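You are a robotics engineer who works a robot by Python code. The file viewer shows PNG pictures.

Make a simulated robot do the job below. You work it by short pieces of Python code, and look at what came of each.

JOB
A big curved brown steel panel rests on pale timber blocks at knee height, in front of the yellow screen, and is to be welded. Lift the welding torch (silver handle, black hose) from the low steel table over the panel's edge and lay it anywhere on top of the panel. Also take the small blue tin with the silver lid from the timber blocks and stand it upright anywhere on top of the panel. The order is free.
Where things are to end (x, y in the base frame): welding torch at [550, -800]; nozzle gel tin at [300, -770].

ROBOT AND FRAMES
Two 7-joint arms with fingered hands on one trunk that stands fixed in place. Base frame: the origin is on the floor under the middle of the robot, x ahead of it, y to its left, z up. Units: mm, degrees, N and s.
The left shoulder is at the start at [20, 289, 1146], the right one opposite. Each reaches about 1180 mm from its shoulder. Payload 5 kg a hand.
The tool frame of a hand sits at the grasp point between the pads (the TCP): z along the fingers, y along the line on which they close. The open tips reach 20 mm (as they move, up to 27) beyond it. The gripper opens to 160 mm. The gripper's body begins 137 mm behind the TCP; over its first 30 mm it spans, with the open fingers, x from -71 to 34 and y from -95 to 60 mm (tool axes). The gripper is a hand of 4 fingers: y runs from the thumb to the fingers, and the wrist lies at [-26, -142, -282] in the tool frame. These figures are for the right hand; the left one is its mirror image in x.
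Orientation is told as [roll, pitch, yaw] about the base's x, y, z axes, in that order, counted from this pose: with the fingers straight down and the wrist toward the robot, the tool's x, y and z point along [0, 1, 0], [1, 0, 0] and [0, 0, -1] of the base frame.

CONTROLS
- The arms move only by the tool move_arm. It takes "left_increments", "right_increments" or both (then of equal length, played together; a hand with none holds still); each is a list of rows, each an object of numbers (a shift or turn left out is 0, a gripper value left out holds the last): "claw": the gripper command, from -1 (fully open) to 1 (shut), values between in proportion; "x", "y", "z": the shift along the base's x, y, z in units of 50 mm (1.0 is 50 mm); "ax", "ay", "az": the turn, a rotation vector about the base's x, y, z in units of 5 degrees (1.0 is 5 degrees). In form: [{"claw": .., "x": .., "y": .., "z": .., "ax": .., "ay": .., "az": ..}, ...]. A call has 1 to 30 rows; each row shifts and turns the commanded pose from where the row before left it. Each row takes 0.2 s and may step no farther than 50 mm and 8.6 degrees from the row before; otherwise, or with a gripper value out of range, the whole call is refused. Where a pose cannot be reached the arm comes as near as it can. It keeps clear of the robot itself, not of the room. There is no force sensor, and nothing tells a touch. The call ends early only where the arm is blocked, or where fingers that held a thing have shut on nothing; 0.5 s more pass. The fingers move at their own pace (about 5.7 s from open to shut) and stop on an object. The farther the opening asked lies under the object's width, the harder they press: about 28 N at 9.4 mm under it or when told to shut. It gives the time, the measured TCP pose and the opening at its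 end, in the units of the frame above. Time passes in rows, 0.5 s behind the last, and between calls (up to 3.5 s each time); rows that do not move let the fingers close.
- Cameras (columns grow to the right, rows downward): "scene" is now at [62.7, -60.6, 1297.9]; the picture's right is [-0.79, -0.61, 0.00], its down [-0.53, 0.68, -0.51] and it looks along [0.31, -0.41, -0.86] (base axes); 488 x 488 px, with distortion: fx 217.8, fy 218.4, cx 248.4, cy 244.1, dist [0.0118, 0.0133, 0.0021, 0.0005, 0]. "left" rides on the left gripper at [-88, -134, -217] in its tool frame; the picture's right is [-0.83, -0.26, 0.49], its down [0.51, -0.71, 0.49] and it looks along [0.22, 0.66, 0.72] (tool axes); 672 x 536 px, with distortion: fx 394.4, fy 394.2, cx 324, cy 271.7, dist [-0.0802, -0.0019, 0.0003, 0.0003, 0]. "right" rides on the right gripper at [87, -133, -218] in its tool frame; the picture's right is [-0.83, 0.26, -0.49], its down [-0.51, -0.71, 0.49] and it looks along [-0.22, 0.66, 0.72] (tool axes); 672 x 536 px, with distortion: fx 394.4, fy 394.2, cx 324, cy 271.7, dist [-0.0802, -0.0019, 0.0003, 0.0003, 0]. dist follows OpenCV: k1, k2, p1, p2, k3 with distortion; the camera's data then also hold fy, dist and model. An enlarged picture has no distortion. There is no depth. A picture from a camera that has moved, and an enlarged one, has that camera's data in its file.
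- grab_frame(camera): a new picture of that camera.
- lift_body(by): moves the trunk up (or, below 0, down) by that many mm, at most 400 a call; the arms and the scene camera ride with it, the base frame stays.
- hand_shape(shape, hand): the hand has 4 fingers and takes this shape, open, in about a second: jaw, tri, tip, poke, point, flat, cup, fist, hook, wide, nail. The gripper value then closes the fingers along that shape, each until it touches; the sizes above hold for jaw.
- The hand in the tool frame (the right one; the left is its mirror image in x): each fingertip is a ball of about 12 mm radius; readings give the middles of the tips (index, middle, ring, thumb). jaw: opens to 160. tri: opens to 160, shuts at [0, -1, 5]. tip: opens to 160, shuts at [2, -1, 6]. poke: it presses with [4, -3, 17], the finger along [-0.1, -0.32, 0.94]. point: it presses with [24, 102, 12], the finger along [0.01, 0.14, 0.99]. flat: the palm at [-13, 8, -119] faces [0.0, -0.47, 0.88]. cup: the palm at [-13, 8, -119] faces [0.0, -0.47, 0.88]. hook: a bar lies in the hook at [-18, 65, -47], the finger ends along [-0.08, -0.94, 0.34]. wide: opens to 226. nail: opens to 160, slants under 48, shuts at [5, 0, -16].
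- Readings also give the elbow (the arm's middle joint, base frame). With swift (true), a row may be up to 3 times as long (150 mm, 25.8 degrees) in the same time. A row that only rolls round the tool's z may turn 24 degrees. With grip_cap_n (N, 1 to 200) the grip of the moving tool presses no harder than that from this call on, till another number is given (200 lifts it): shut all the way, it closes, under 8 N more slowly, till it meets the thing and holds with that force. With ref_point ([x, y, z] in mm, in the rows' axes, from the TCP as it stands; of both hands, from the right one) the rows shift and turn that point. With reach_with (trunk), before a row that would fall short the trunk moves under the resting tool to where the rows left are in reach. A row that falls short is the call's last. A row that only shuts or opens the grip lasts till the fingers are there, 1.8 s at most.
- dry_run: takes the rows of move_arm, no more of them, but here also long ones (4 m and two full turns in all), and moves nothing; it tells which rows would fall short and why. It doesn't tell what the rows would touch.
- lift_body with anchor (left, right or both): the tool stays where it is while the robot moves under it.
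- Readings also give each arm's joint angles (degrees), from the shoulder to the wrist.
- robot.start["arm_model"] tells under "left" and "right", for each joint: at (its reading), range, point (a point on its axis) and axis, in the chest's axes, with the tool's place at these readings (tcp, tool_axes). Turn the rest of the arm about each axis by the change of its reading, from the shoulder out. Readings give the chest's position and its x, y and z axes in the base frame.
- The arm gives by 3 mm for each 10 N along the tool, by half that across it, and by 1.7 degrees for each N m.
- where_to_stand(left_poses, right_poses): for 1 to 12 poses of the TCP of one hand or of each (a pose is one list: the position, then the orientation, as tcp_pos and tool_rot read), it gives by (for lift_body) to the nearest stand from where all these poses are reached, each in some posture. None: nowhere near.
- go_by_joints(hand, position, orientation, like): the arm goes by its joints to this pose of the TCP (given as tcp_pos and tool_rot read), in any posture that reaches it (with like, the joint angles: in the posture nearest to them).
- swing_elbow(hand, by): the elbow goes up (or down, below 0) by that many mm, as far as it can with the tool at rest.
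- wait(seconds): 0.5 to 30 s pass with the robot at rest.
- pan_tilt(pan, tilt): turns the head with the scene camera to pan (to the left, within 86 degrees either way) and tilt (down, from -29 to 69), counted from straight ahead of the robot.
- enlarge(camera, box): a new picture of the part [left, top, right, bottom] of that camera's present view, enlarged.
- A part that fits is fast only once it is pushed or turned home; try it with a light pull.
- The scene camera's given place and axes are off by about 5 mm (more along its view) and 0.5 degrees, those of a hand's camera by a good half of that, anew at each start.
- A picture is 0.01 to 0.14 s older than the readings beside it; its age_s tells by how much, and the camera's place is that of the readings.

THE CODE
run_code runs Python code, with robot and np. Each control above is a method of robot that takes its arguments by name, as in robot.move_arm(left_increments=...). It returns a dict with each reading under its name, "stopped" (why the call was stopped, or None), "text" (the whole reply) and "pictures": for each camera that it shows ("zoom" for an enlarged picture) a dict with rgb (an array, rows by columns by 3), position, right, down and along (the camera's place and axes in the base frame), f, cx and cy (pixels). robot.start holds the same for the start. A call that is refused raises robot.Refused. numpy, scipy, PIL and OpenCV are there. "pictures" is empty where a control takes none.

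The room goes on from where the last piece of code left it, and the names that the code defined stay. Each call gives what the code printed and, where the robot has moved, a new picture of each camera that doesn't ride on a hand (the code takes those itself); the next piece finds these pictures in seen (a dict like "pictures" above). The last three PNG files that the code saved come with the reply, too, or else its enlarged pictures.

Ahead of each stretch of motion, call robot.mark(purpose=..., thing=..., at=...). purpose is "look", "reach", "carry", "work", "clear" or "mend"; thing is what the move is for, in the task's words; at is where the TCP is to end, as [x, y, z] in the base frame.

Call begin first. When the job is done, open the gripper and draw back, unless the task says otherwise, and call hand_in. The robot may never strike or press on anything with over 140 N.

Request:
begin()

```text
The code runs in /workdir/runs/start0.
clock: 0.0
left_tcp_pos: [660.9, -110.5, 679.2]
left_tool_rot: [0.0, 0.1, -0.1]
left_width: 159.5
left_shape: jaw
left_fingertips: [[-11.0, 90.9, 5.1], [19.2, 91.9, 6.3], [47.6, 93.1, -0.1], [0.0, -93.3, 2.3]]
left_joint angles: [107.3, -7.1, 44.8, 93.3, 61.3, 51.9, -61.1]
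left_elbow: [448.8, 209.2, 1253.3]
right_tcp_pos: [522.3, -651.3, 720.2]
right_tool_rot: [0.0, 0.0, -0.1]
right_width: 159.8
right_shape: jaw
right_fingertips: [[11.3, 90.7, 4.8], [-18.9, 92.1, 6.1], [-47.4, 93.0, -0.5], [0.5, -92.7, 3.9]]
right_joint angles: [126.2, 20.6, -42.2, 111.9, -66.5, 47.3, 37.7]
right_elbow: [365.9, -468.6, 1365.6]
trunk travel left (down, up): [-148.0, 542.0]
chest position: [8.2, -4.3, 1146.6]
chest axes: [[1.0, 0.0004, -0.0074], [-0.0004, 1.0, 0.004], [0.0074, -0.004, 1.0]]
head pan, tilt: [-52.1, 58.6]
at 0 s; pictures: scene
```

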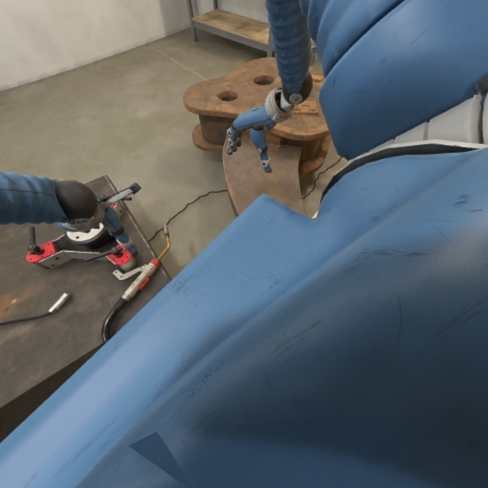

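```python
from PIL import Image
import json
print(robot.start.keys())
print(robot.start['arm_model'])
def save(p,name):
    Image.fromarray(p['rgb']).save(name)
L=robot.grab_frame(camera='left'); R=robot.grab_frame(camera='right')
print(L['text'])
pl=L['pictures']['left']; pr=R['pictures']['right']
print({k:v for k,v in pl.items() if k!='rgb'})
print({k:v for k,v in pr.items() if k!='rgb'})
save(pl,'l0.png'); save(pr,'r0.png')
ps=robot.start['pictures']['scene']
print({k:v for k,v in ps.items() if k!='rgb'})
Image.fromarray(ps['rgb']).resize((976,976),Image.LANCZOS).save('s0.png')
```

```text
dict_keys(['stopped', 'text', 'clock', 'left_tcp_pos', 'left_tool_rot', 'left_width', 'left_shape', 'left_fingertips', 'left_joint angles', 'left_elbow', 'right_tcp_pos', 'right_tool_rot', 'right_width', 'right_shape', 'right_fingertips', 'right_joint angles', 'right_elbow', 'trunk travel left (down, up)', 'chest position', 'chest axes', 'head pan, tilt', 'pictures', 'arm_model'])
{'left': {'at': [107.27, -7.08, 44.81, 93.31, 61.3, 51.87, -61.1], 'range': [[-66.0, 170.0], [-23.0, 147.0], [-147.0, 147.0], [2.0, 144.0], [-164.0, 164.0], [-115.0, 115.0], [-172.0, 172.0]], 'point': [[11.5, 212.9, 0.2], [11.5, 293.7, -0.2], [138.3, 277.3, 40.4], [438.9, 214.8, 110.7], [482.1, 117.5, 25.2], [504.0, -77.3, -175.7], [537.7, -77.7, -219.1]], 'axis': [[0.0, -1.0, 0.004], [-0.3039, 0.0039, 0.9527], [-0.9454, 0.122, -0.3021], [0.2975, 0.7014, -0.6477], [-0.078, 0.6941, 0.7157], [0.6918, -0.4792, 0.5402], [-0.6129, 0.0059, 0.7901]], 'slides': [False, False, False, False, False, False, False], 'tcp': [650.4, -105.8, -455.4], 'tool_axes': [[-0.0001, 1.0, -0.0076], [0.9999, 0.0002, 0.0139], [0.0139, -0.0076, -0.9999]]}, 'right': {'at': [126.24, 20.57, -42.17, 111.86, -66.53, 47.34, 37.68], 'range':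 [[-66.0, 170.0], [-23.0, 147.0], [-147.0, 147.0], [2.0, 144.0], [-164.0, 164.0], [-115.0, 115.0], [-172.0, 172.0]], 'point': [[11.5, -203.6, 1.9], [11.4, -284.4, 2.2], [112.2, -331.3, 77.4], [356.1, -462.4, 227.5], [377.6, -542.0, 118.6], [365.2, -670.1, -130.8], [398.9, -670.4, -174.3]], 'axis': [[0.0, -1.0, 0.004], [0.5972, -0.0033, -0.8021], [0.7509, -0.3491, 0.5606], [0.6098, 0.6924, -0.3857], [-0.0443, -0.4561, -0.8888], [0.4829, -0.7886, 0.3806], [0.6131, -0.0059, -0.79]], 'slides': [False, False, False, False, False, False, False], 'tcp': [511.6, -645.7, -410.9], 'tool_axes': [[0.0, 1.0, -0.0074], [0.9999, 0.0001, 0.0142], [0.0142, -0.0074, -0.9999]]}}
taken
{'position': array([ 527.5, -200.3,  897.2]), 'right': array([-0.2596, -0.8338, -0.4873]), 'down': array([-0.7094,  0.507 , -0.4896]), 'along': array([ 0.6553,  0.2186, -0.7231]), 'f': 394.4, 'cx': 324.0, 'cy': 271.7, 'fy': 394.2, 'dist': array([-0.0802, -0.0019,  0.0003,  0.0003,  0.    ]), 'model': 'radial', 'age_s': 0.022}
{'position': array([ 389.7, -563.9,  937. ]), 'right': array([ 0.26  , -0.835 ,  0.4849]), 'down': array([-0.71  , -0.5057, -0.4901]), 'along': array([ 0.6545, -0.2168, -0.7243]), 'f': 394.4, 'cx': 324.0, 'cy': 271.7, 'fy': 394.2, 'dist': array([-0.0802, -0.0019,  0.0003,  0.0003,  0.    ]), 'model': 'radial', 'age_s': 0.034}
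{'position': array([  62.7,  -60.6, 1297.9]), 'right': array([-0.7889, -0.6146,  0.0034]), 'down': array([-0.5283,  0.6752, -0.5148]), 'along': array([ 0.3141, -0.4079, -0.8573]), 'f': 217.8, 'cx': 248.4, 'cy': 244.1, 'fy': 218.4, 'dist': array([0.0118, 0.0133, 0.0021, 0.0005, 0.    ]), 'model': 'radial', 'age_s': 0.046}
at 0 s; pictures: l0.png, r0.png, s0.png
```

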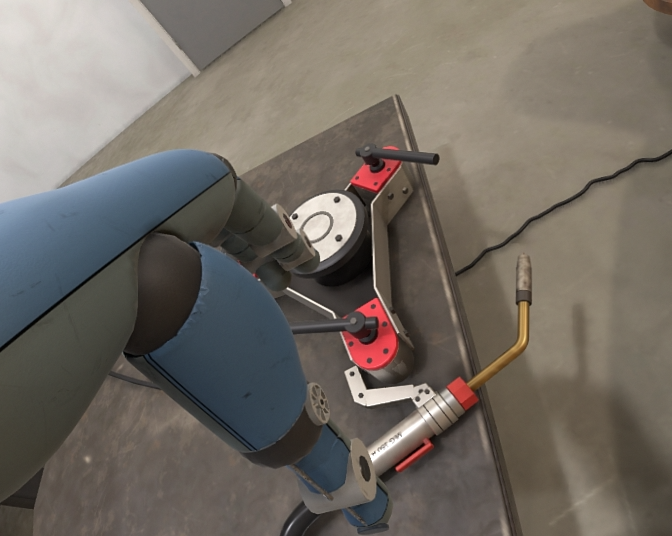

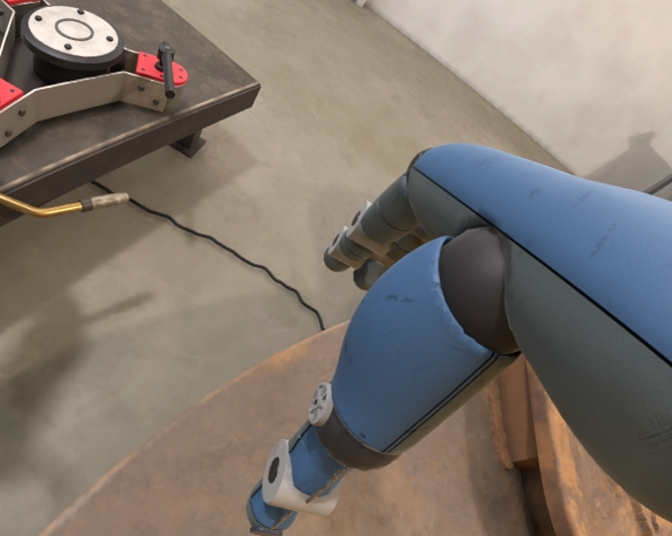

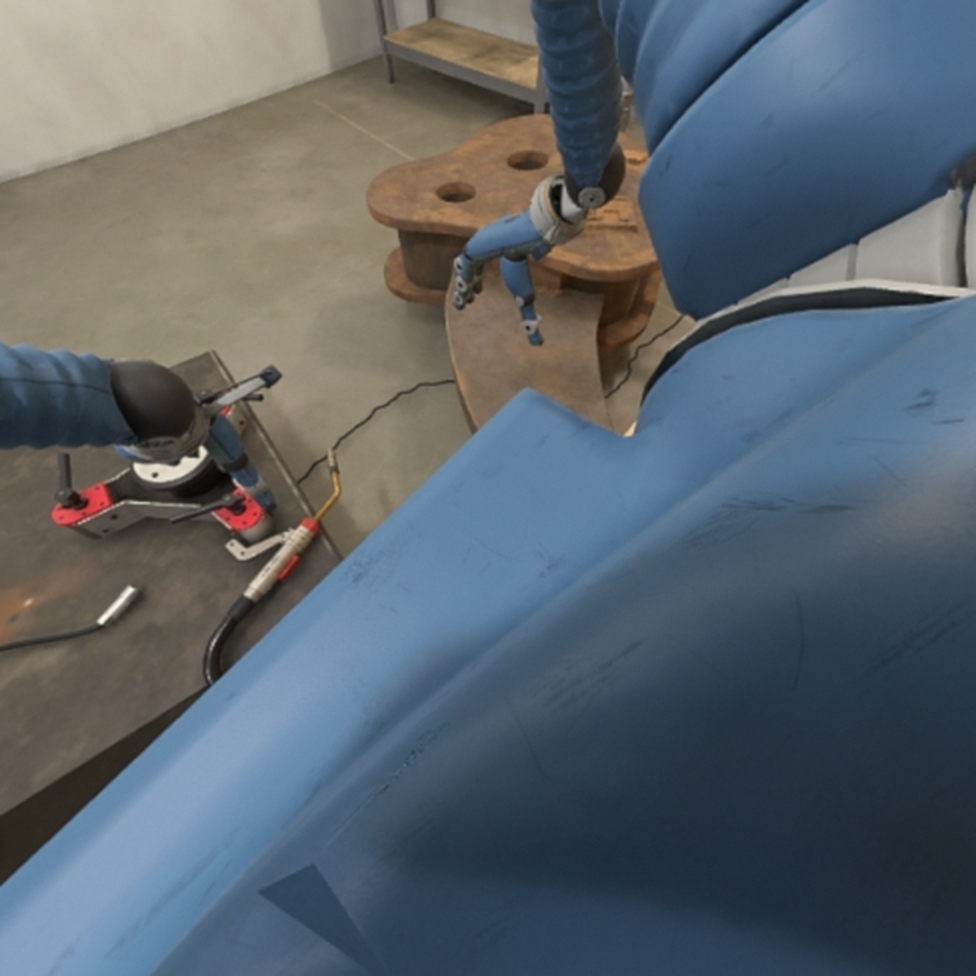

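```python
import cv2
def ray(p,u,v):
    fy=p.get('fy',p['f'])
    K=np.array([[p['f'],0,p['cx']],[0,fy,p['cy']],[0,0,1.]])
    d=p.get('dist',None)
    if d is None: d=np.zeros(5)
    x,y=cv2.undistortPoints(np.array([[[u,v]]],float),K,np.array(d,float))[0,0]
    r=np.array(p['right'])*x+np.array(p['down'])*y+np.array(p['along'])
    return np.array(p['position'],float),r/np.linalg.norm(r)
def atz(p,u,v,z):
    o,r=ray(p,u,v); return o+r*(z-o[2])/r[2]
def tri(*obs):
    A=np.zeros((3,3));b=np.zeros(3);rs=[]
    for p,u,v in obs:
        o,r=ray(p,u,v);M=np.eye(3)-np.outer(r,r);A+=M;b+=M@o;rs.append((o,M))
    X=np.linalg.solve(A,b)
    return X.round(1),[round(float(np.linalg.norm(M@(X-o))),1) for o,M in rs]
def proj(p,X):
    X=np.atleast_2d(np.array(X,float))-np.array(p['position'])
    C=np.stack([X@np.array(p['right']),X@np.array(p['down']),X@np.array(p['along'])],1)
    fy=p.get('fy',p['f'])
    K=np.array([[p['f'],0,p['cx']],[0,fy,p['cy']],[0,0,1.]])
    d=p.get('dist',None)
    if d is None: d=np.zeros(5)
    return cv2.projectPoints(C,np.zeros(3),np.zeros(3),K,np.array(d,float))[0][:,0]
def zoom(cam,box,name):
    z=robot.enlarge(camera=cam,box=box)['pictures']['zoom']; save(z,name); return z
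z1=zoom('scene',[80,220,200,340],'z1.png')
z2=zoom('scene',[210,110,340,240],'z2.png')
z3=zoom('left',[270,240,566,536],'z3.png')
print({k:v for k,v in z1.items() if k!='rgb'},z1['rgb'].shape,z3['rgb'].shape)
```

```text
{'position': array([  62.7,  -60.6, 1297.9]), 'right': array([-0.7889, -0.6146,  0.0034]), 'down': array([-0.5283,  0.6752, -0.5148]), 'along': array([ 0.3141, -0.4079, -0.8573]), 'f': 892.4, 'cx': 684.0, 'cy': 98.7, 'age_s': 0.046} (488, 488, 3) (538, 672, 3)
at 0 s; pictures: z1.png, z2.png, z3.png
```

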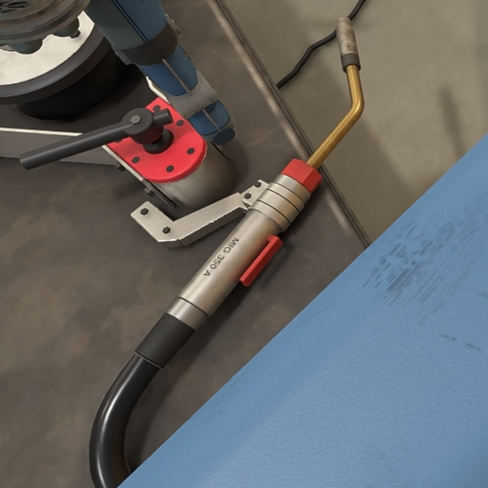

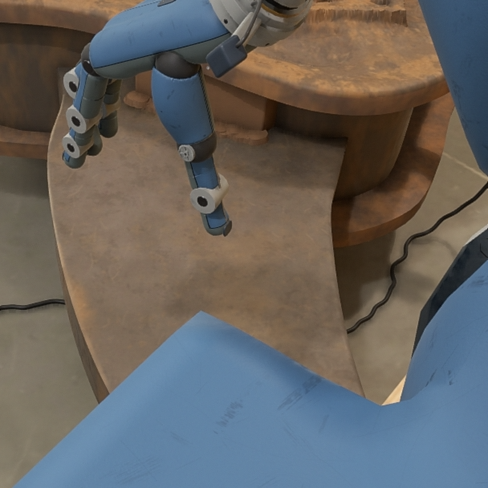

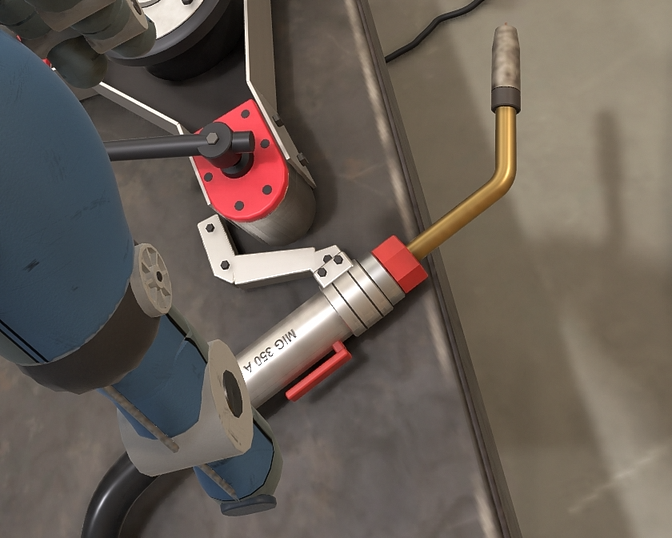

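```python
print('nozzle tip',tri((z1,343,19),(z3,506,27),(pr,129,198)))
print('nozzle base',tri((z1,351,66),(z3,506,108),(pr,82,206)))
print('bend',tri((z1,358,108),(z3,505,180),(pr,45,213)))
print('bracket bolt1',tri((z1,144,211),(z3,211,228)))
print('bracket bolt2',tri((z1,166,230),(z3,225,265)))
print('bracket bolt3',tri((z1,258,184),(z3,338,259)))
print('trigger end',tri((z1,244,282),(z3,290,395)))
print('trigger front',tri((z1,279,241),(z3,347,355)))
print('A',tri((z1,206,273),(z3,248,367)))
print('M',tri((z1,236,241),(z3,292,335)))
print('lever top',tri((z1,136,119),(z3,212,139)))
print('table corner',tri((ps,107,176),(pl,397,95),(pr,260,85)))
for z in (400,450,500):
    print(z,[atz(z2,u,v,z).round() for u,v in [(55,140),(57,230),(80,320),(108,390),(345,140),(333,230),(360,390),(395,395)]])
    print(z,[atz(pr,u,v,z).round() for u,v in [(348,322),(250,370),(150,435),(45,530)]])
```

```text
nozzle tip (array([ 867.5, -345.1,  306.9]), [2.7, 0.6, 3.2])
nozzle base (array([ 794.2, -299. ,  314.9]), [2.9, 0.5, 2.6])
bend (array([ 743.3, -263.6,  311. ]), [1.9, 2.8, 1.9])
bracket bolt1 (array([820.5, -11.3, 327.6]), [3.4, 3.4])
bracket bolt2 (array([780.3, -12.6, 327.8]), [3.0, 3.0])
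bracket bolt3 (array([ 730.2, -114.4,  349. ]), [2.0, 2.0])
trigger end (array([657.6, -28.7, 329.4]), [2.6, 2.6])
trigger front (array([666.9, -84.5, 328.5]), [2.3, 2.3])
A (array([683.7, -10.5, 353.3]), [3.0, 3.0])
M (array([692.2, -53.9, 348.8]), [2.2, 2.2])
lever top (array([832. , -76.7, 442.9]), [2.4, 2.4])
table corner (array([1473.4, -375.4,  295.7]), [2.5, 1.7, 2.3])
400 [array([ 966., -972.,  400.]), array([ 813., -802.,  400.]), array([ 659., -677.,  400.]), array([ 544., -600.,  400.]), array([  569., -1284.,   400.]), array([  466., -1074.,   400.]), array([ 267., -817.,  400.]), array([ 224., -840.,  400.])]
400 [array([ 801., -800.,  400.]), array([ 634., -670.,  400.]), array([ 498., -588.,  400.]), array([ 367., -538.,  400.])]
450 [array([ 916., -921.,  450.]), array([ 772., -761.,  450.]), array([ 626., -642.,  450.]), array([ 517., -570.,  450.]), array([  541., -1216.,   450.]), array([  444., -1018.,   450.]), array([ 256., -775.,  450.]), array([ 215., -796.,  450.])]
450 [array([ 762., -778.,  450.]), array([ 611., -660.,  450.]), array([ 488., -586.,  450.]), array([ 369., -541.,  450.])]
500 [array([ 866., -870.,  500.]), array([ 730., -719.,  500.]), array([ 593., -608.,  500.]), array([ 490., -540.,  500.]), array([  513., -1148.,   500.]), array([ 421., -961.,  500.]), array([ 244., -733.,  500.]), array([ 206., -753.,  500.])]
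500 [array([ 724., -756.,  500.]), array([ 588., -650.,  500.]), array([ 478., -584.,  500.]), array([ 371., -543.,  500.])]
at 0 s; pictures: none, as the robot has not moved
```

```python
robot.mark(purpose='look',thing='blue tin on the timber blocks',at=[522,-651,720])
r=robot.pan_tilt(pan=-22,tilt=56)
print(r['text'])
s1=robot.grab_frame(camera='scene')['pictures']['scene']
print({k:v for k,v in s1.items() if k!='rgb'})
Image.fromarray(s1['rgb']).resize((976,976),Image.LANCZOS).save('s1.png')
```

```text
clock: 1.4
left_tcp_pos: [661.3, -110.5, 679.5]
left_tool_rot: [0.1, 0.1, -0.1]
left_width: 159.5
left_shape: jaw
left_fingertips: [[-11.0, 90.9, 5.1], [19.2, 91.9, 6.3], [47.6, 93.1, -0.1], [0.0, -93.3, 2.3]]
left_joint angles: [107.3, -7.1, 44.8, 93.2, 61.5, 51.8, -61.3]
left_elbow: [448.8, 209.2, 1253.3]
right_tcp_pos: [522.2, -651.1, 720.1]
right_tool_rot: [0.1, 0.1, -0.1]
right_width: 159.8
right_shape: jaw
right_fingertips: [[11.3, 90.7, 4.8], [-18.9, 92.1, 6.1], [-47.4, 93.0, -0.5], [0.5, -92.7, 3.9]]
right_joint angles: [126.2, 20.6, -42.1, 111.8, -66.6, 47.3, 37.8]
right_elbow: [365.9, -468.6, 1365.6]
trunk travel left (down, up): [-148.0, 542.0]
chest position: [8.2, -4.4, 1146.6]
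chest axes: [[1.0, 0.0, -0.0074], [0.0, 1.0, 0.0041], [0.0074, -0.0041, 1.0]]
head pan, tilt: [-21.9, 56.1]
{'position': array([  87.3,  -32.5, 1300.9]), 'right': array([-0.3734, -0.9277, -0.001 ]), 'down': array([-0.774 ,  0.3122, -0.5509]), 'along': array([ 0.5113, -0.2049, -0.8346]), 'f': 217.8, 'cx': 248.4, 'cy': 244.1, 'fy': 218.4, 'dist': array([0.0118, 0.0133, 0.0021, 0.0005, 0.    ]), 'model': 'radial', 'age_s': 0.024}
at 1 s; pictures: scene, s1.png
```

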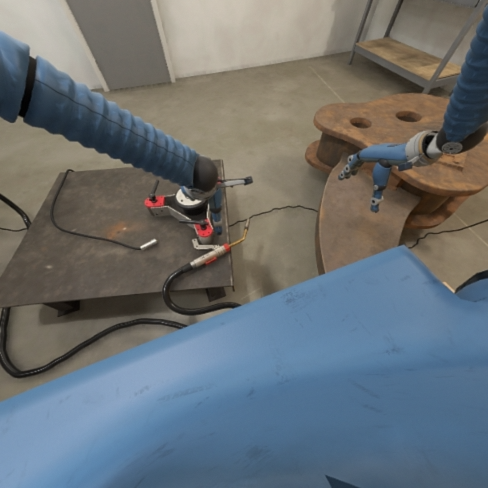

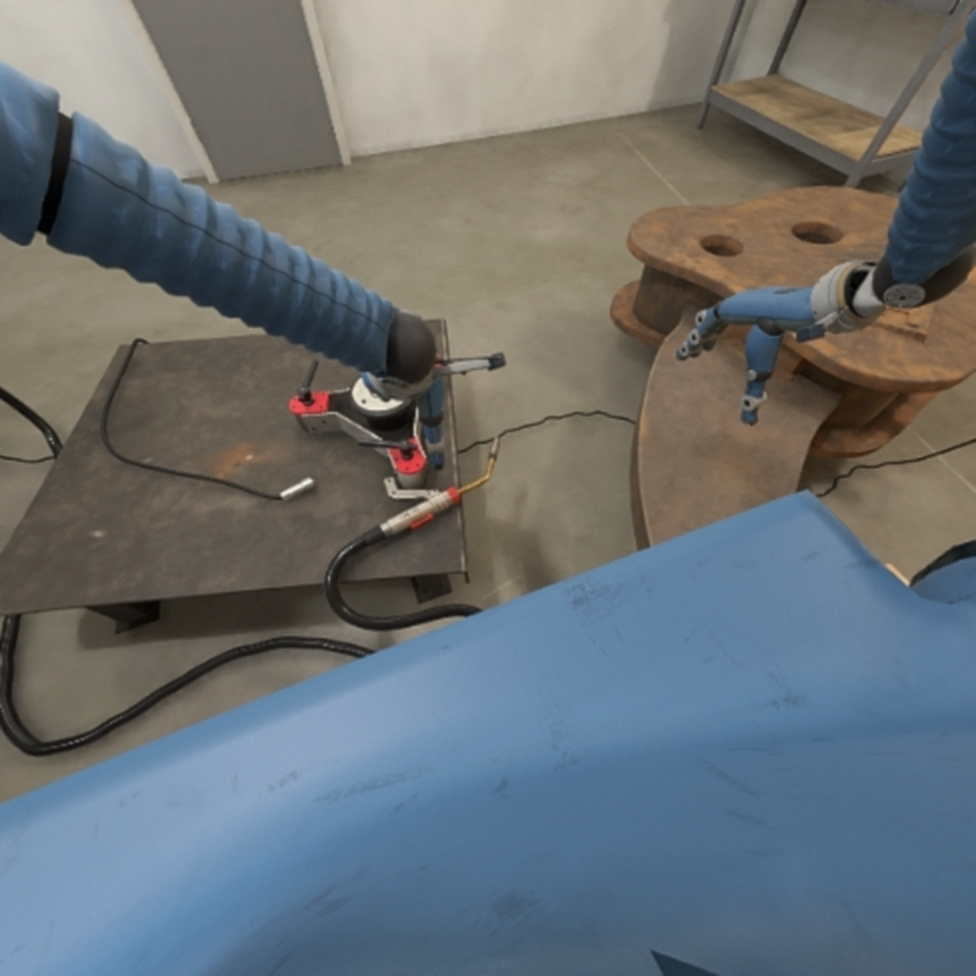

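```python
print('chest corner',tri((ps,263,194.5),(s1,403.5,245)))
for p,uv in ((ps,[(0,443),(130,322),(263,195),(315,218),(322,200),(340,165)]),(s1,[(0,401),(200,323),(403,245),(455,292)])):
    for u,v in uv:
        o,d=ray(p,u,v); print((d/-d[2]).round(3), atz(p,u,v,450).round())
z4=zoom('scene',[300,130,470,300],'z4.png')
z5=zoom('scene',[150,205,270,325],'z5.png')
z6=zoom('scene',[410,250,488,328],'z6.png')
```

```text
chest corner (array([ 122.5, -155.2, 1181.5]), [0.2, 0.2])
[ 0.546  0.632 -1.   ] [525. 475. 450.]
[ 0.532  0.156 -1.   ] [513.  71. 450.]
[ 0.513 -0.811 -1.   ] [ 497. -748.  450.]
[ 0.172 -0.851 -1.   ] [ 208. -782.  450.]
[ 0.206 -0.999 -1.   ] [ 237. -908.  450.]
[ 0.261 -1.358 -1.   ] [  284. -1212.   450.]
[ 0.324  0.836 -1.   ] [363. 679. 450.]
[ 0.306  0.109 -1.   ] [348.  60. 450.]
[ 0.295 -1.023 -1.   ] [ 338. -903.  450.]
[ 1.000e-03 -1.048e+00 -1.000e+00] [  88. -924.  450.]
at 1 s; pictures: z4.png, z5.png, z6.png
```

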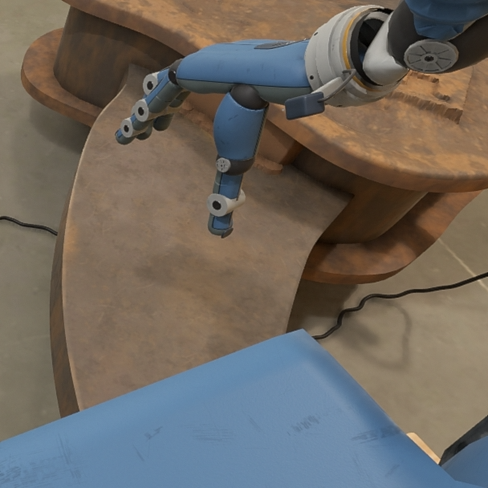

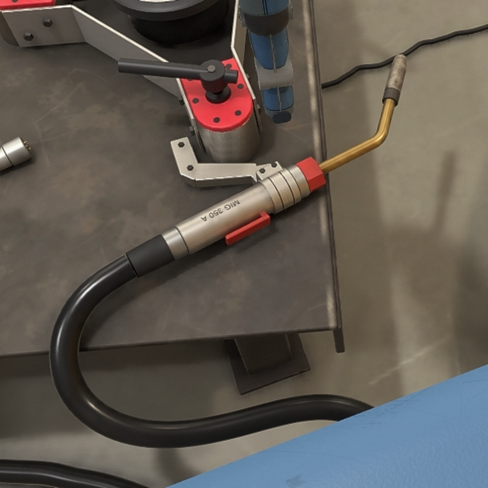

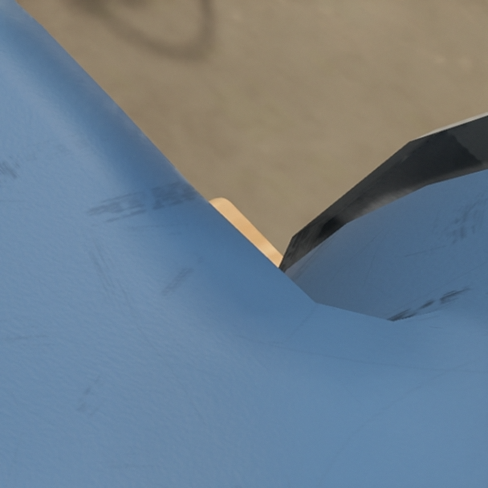

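```python
r=robot.pan_tilt(pan=-24,tilt=31)
s2=robot.grab_frame(camera='scene')['pictures']['scene']
print({k:v for k,v in s2.items() if k!='rgb'})
Image.fromarray(s2['rgb']).resize((976,976),Image.LANCZOS).save('s2.png')
```

```text
{'position': array([ 104.9,  -43.2, 1337.6]), 'right': array([-4.062e-01, -9.138e-01, -7.000e-04]), 'down': array([-0.4777,  0.213 , -0.8523]), 'along': array([ 0.779 , -0.3459, -0.523 ]), 'f': 217.8, 'cx': 248.4, 'cy': 244.1, 'fy': 218.4, 'dist': array([0.0118, 0.0133, 0.0021, 0.0005, 0.    ]), 'model': 'radial', 'age_s': 0.043}
at 3 s; pictures: scene, s2.png
```

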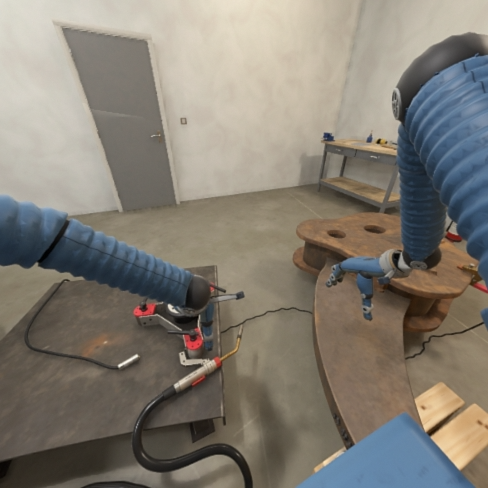

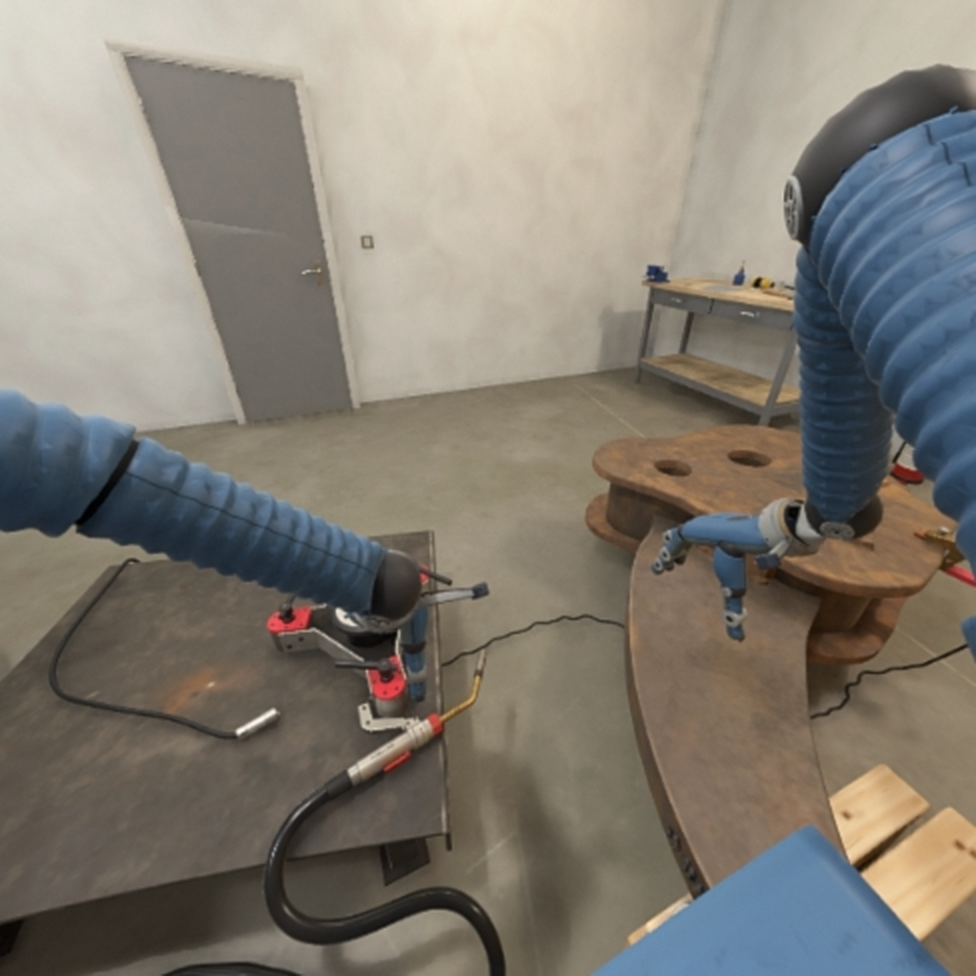

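```python
from scipy.spatial.transform import Rotation as Ro, Slerp
from scipy.interpolate import PchipInterpolator
R0=np.array([[0,1,0],[1,0,0],[0,0,-1.]]).T
def rot(rpy): return Ro.from_euler('xyz',rpy,degrees=True)
def toolR(rpy): return rot(rpy).as_matrix()@R0
def rpy_of(M): return Ro.from_matrix(M@R0.T).as_euler('xyz',degrees=True)
state=dict(r)
def pose(h): return np.array(state[h+'_tcp_pos'],float),np.array(state[h+'_tool_rot'],float)
def plan(h,wps,step=40,ang=7,claw=None,start=None,ease=True):
    """wps: list of (pos,rpy); smooth path; claw: const, or (c0,c1) ramp"""
    p0,o0=start if start is not None else pose(h)
    P=np.array([p0]+[np.array(w[0],float) for w in wps]); O=Ro.concatenate([rot(o0)]+[rot(w[1]) for w in wps])
    c=[0]
    for i in range(len(P)-1):
        c.append(c[-1]+max(np.linalg.norm(P[i+1]-P[i])/step,np.degrees((O[i+1]*O[i].inv()).magnitude())/ang,1e-3))
    c=np.array(c); fp=PchipInterpolator(c,P) if len(P)>2 else (lambda t:P[0]+np.outer(t/c[-1],P[1]-P[0])); fo=Slerp(c,O)
    n=max(1,int(np.ceil(c[-1])))+(1 if ease else 0)
    while True:
        w=np.ones(n)
        if ease and n>=3: w[0]=w[-1]=0.5
        t=np.concatenate([[0],np.cumsum(w)])/w.sum()*c[-1]; t[-1]=c[-1]
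        PP=fp(t);OO=fo(t);rows=[];ok=True
        for i in range(n):
            d=PP[i+1]-PP[i]; a=np.degrees((OO[i+1]*OO[i].inv()).as_rotvec())
            if np.linalg.norm(d)>49.5 or np.linalg.norm(a)>8.5: ok=False
            row=dict(x=d[0]/50,y=d[1]/50,z=d[2]/50,ax=a[0]/5,ay=a[1]/5,az=a[2]/5)
            row={k:float(v) for k,v in row.items()}
            if claw is not None: row['claw']=float(claw)
            rows.append(row)
        if ok: return rows
        n+=1
def brief(r,h=None):
    for hh in ([h] if h else ['left','right']):
        print(hh,r[hh+'_tcp_pos'],r[hh+'_tool_rot'],'w',r[hh+'_width'],'q',r[hh+'_joint angles'],'elbow',r[hh+'_elbow'])
    print('clock',r['clock'],'stopped',r['stopped'],'chest',r['chest position'])
def go(h,rows,**kw):
    r=robot.move_arm(**{h+'_increments':rows},**kw); state.update(r); brief(r,h); return r
def dry(h,rows):
    r=robot.dry_run(**{h+'_increments':rows}); print(len(rows),r['text']); return r
def grab(c,name=None):
    p=robot.grab_frame(camera=c)['pictures'][c]
    if name: save(p,name)
    return p
z7=zoom('scene',[300,330,458,488],'z7.png')
z8=zoom('scene',[110,320,278,488],'z8.png')
z9=zoom('scene',[300,250,440,390],'z9.png')
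rows=plan('left',[((700,330,740),(0,-8,-100))])
dry('left',rows)
```

```text
16 every row is in reach
left fingertips at the last pose, as now bent (base frame): [[672.0, 243.0, 748.0], [701.0, 237.0, 747.0], [730.0, 231.0, 753.0], [714.0, 421.0, 724.0]]
at 3 s; pictures: scene, z7.png, z8.png, z9.png
```

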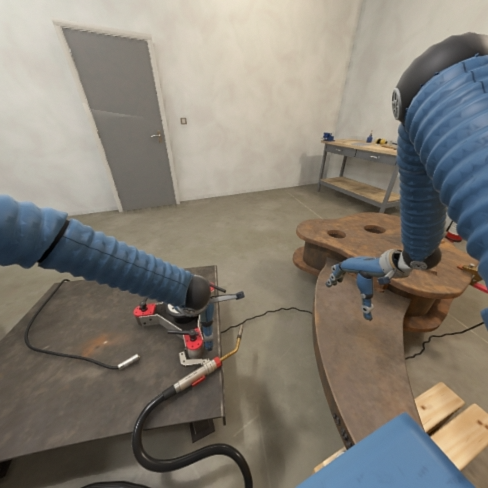

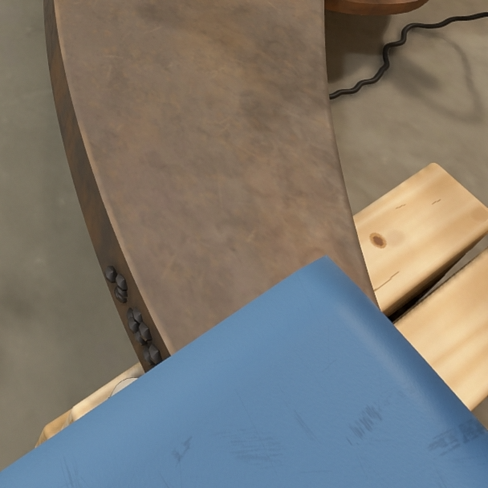

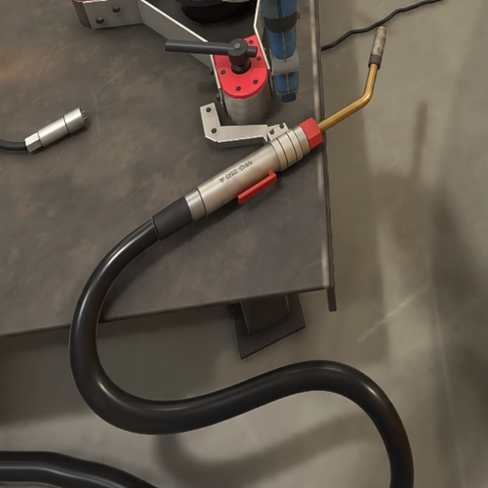

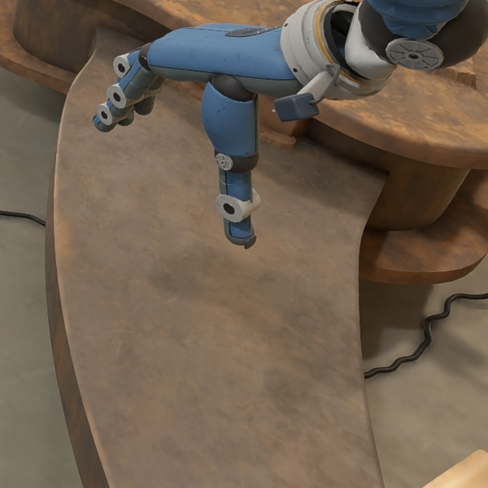

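```python
z10=zoom('scene',[305,405,386,486],'z10.png')
robot.mark(purpose='look',thing='blue tin on the timber blocks',at=[700,330,740])
go('left',rows)
l1=grab('left','l1.png')
print({k:v for k,v in l1.items() if k!='rgb'})
```

```text
left [699.7, 331.6, 740.1] [-0.4, -8.2, -100.0] w 159.6 q [105.1, 33.8, 30.4, 61.2, 1.7, -68.6, -117.6] elbow [398.9, 523.1, 1214.3]
clock 7.1 stopped None chest [9.2, -1.4, 1145.4]
{'position': array([645.8, 506.2, 936.7]), 'right': array([-0.7925,  0.329 , -0.5135]), 'down': array([ 0.6045,  0.5346, -0.5905]), 'along': array([ 0.0803, -0.7784, -0.6226]), 'f': 394.4, 'cx': 324.0, 'cy': 271.7, 'fy': 394.2, 'dist': array([-0.0802, -0.0019,  0.0003,  0.0003,  0.    ]), 'model': 'radial', 'age_s': 0.039}
at 7 s; pictures: scene, z10.png, l1.png
```

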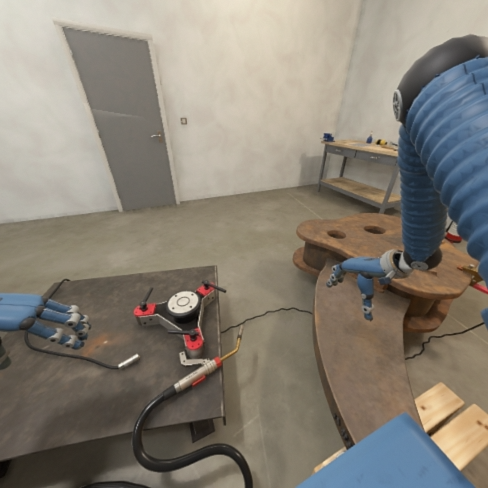

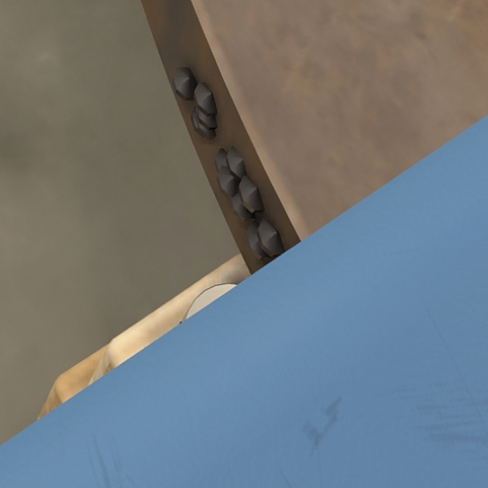

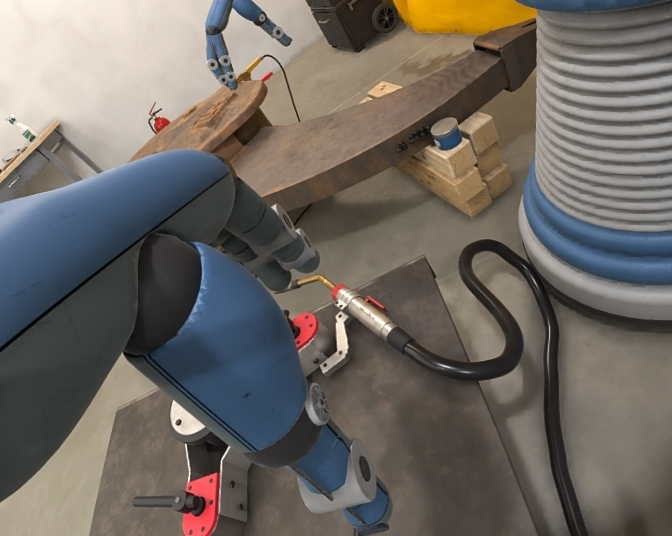

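```python
a1=zoom('left',[385,95,497,184],'a1.png')
a2=zoom('left',[230,20,540,267],'a2.png')
a3=zoom('left',[285,260,445,388],'a3.png')
```

```text
at 7 s; pictures: a1.png, a2.png, a3.png
```

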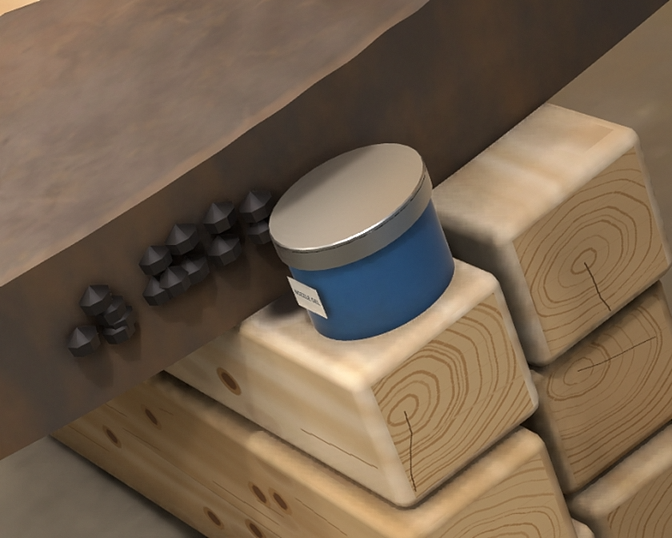

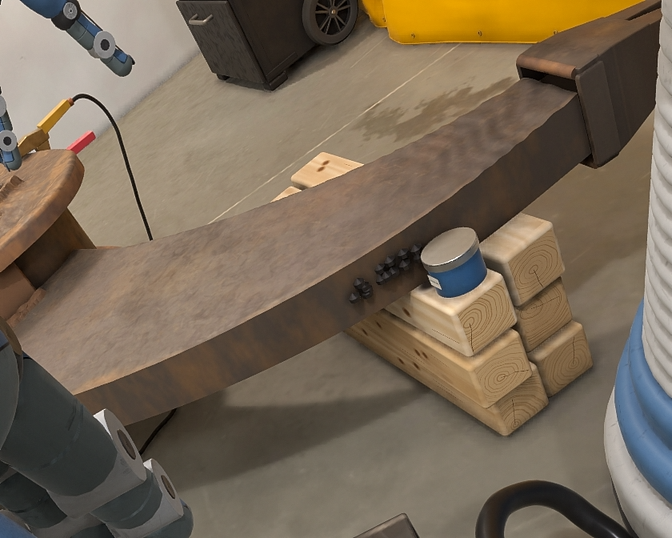

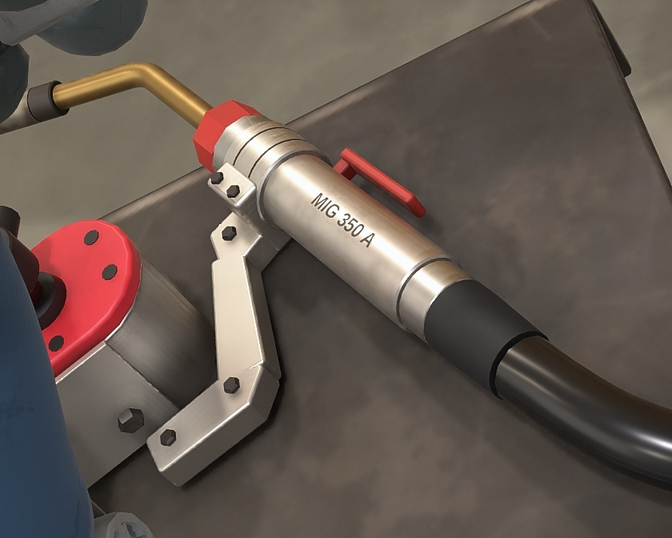

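```python
from scipy.optimize import least_squares
print('blob',tri((a1,79,341),(z10,185,82)),tri((a1,95,298),(z10,205,97)),tri((a1,256,205),(z10,268,238)))
print('timber corner',tri((a1,365,385),(z10,108,345)))
print('timber far corner',tri((a2,323,152),(z7,434,163)))
lidA=[(270,228),(277,207),(295,184),(322,164),(355,149),(385,143),(408,147),(422,160),(424,175),(414,197),(390,221),(355,241),(320,251),(292,250),(275,241)]
lidB=[(185,319),(191,304),(202,292),(216,285),(232,284)]
def res(x):
    out=[]
    for p,pts in((a1,lidA),(z10,lidB)):
        for u,v in pts: out.append(np.linalg.norm(atz(p,u,v,x[2])[:2]-x[:2])-x[3])
    return out
f=least_squares(res,[200,-520,360,40]);print(f.x.round(1),np.round(f.fun,1))
lid=f.x
botA=[(318,331),(335,339),(360,339),(390,331),(420,313),(443,292),(454,270)]
f=least_squares(lambda x:[np.linalg.norm(atz(a1,u,v,x[0])[:2]-lid[:2])-x[1] for u,v in botA],[300,40]);print(f.x,f.fun.round(1))
edge={'a2':(a2,[(78,394),(140,371),(200,344),(260,314),(320,280),(380,244),(440,204),(500,157)]),
'a1':(a1,[(0,286),(100,228),(200,165),(300,95),(400,22)]),
'z7':(z7,[(57,0),(68,80),(90,165),(125,260),(168,355)]),
'pr':(pr,[(348,322),(250,370),(150,435),(45,530)]),
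'z9':(z9,[(60,140),(54,220),(60,300),(80,400),(108,485)])}
import matplotlib; matplotlib.use('Agg'); import matplotlib.pyplot as plt
```

```text
blob (array([ 335.6, -519.4,  306.9]), [10.2, 10.2]) (array([ 319.7, -517.4,  323.2]), [9.3, 9.3]) (array([ 242. , -493.3,  328. ]), [1.1, 1.1])
timber corner (array([ 257.3, -401.7,  260.6]), [7.5, 7.5])
timber far corner (array([ 198.4, -914.5,  383. ]), [44.4, 44.4])
[ 208.8 -467.7  315.2   39.2] [  1.    0.7   1.7   1.9   1.4   0.3  -1.8  -2.8  -2.2  -0.9   0.7   1.5
   1.5   0.8   0.9   9.1   5.   -0.4  -6.2 -12.2]
[257.70806853  36.7239708 ] [ 1.4  1.4  1.   0.9 -1.1 -1.6 -2. ]
Traceback (most recent call last):
  File "code10", line 22, in <module>
    import matplotlib; matplotlib.use('Agg'); import matplotlib.pyplot as plt
    ^^^^^^^^^^^^^^^^^
ModuleNotFoundError: No module named 'matplotlib'
at 7 s; pictures: none, as the robot has not moved
```

```python
b1=zoom('scene',[150,272,232,354],'b1.png')
b2=zoom('scene',[162,320,246,404],'b2.png')
b3=zoom('right',[0,0,280,224],'b3.png')
for n,p in (('b1',b1),('b2',b2)):
    Image.fromarray(p['rgb']).resize((976,976),Image.LANCZOS).save(n+'.png')
```

```text
at 7 s; pictures: b3.png, b1.png, b2.png
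```

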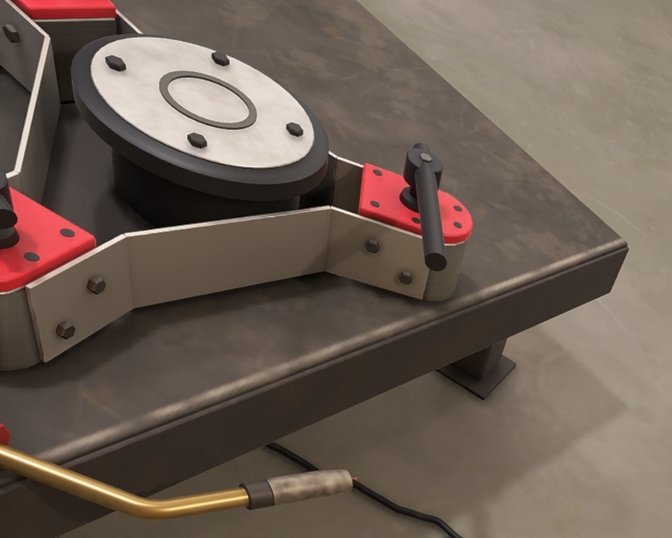

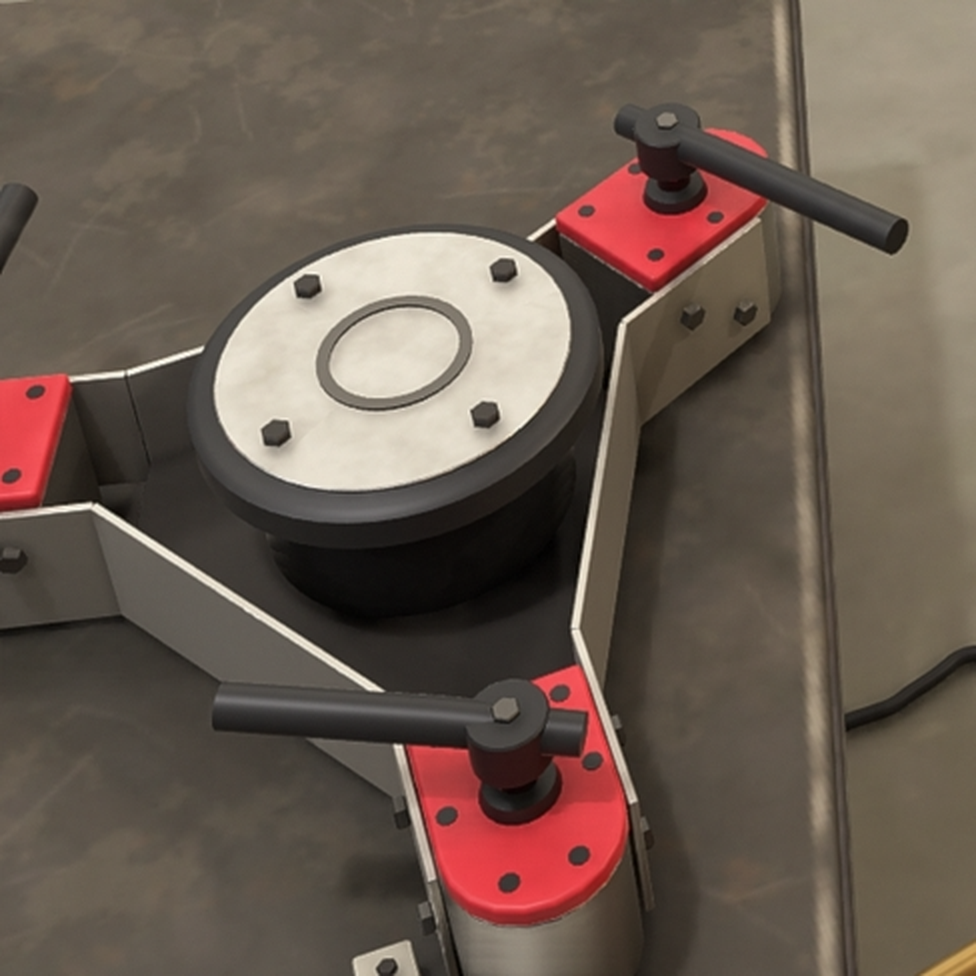

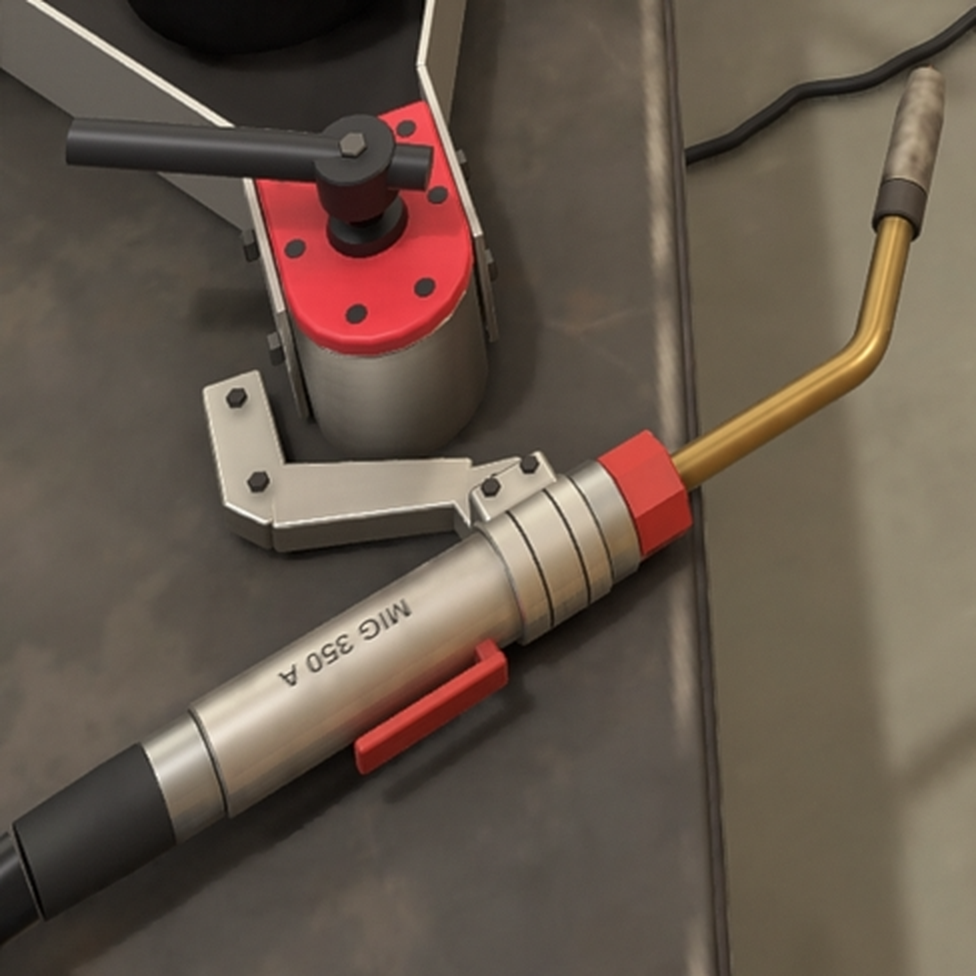

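```python
def crop(p,box,s,name):
    im=Image.fromarray(p['rgb']).crop(box); im.resize((im.width*s,im.height*s),Image.LANCZOS).save(name)
crop(pl,(270,80,470,280),4,'c1.png')
b4=zoom('left',[90,376,290,536],'b4.png')
b5=zoom('left',[180,0,340,128],'b5.png')
```

```text
at 7 s; pictures: c1.png, b4.png, b5.png
```

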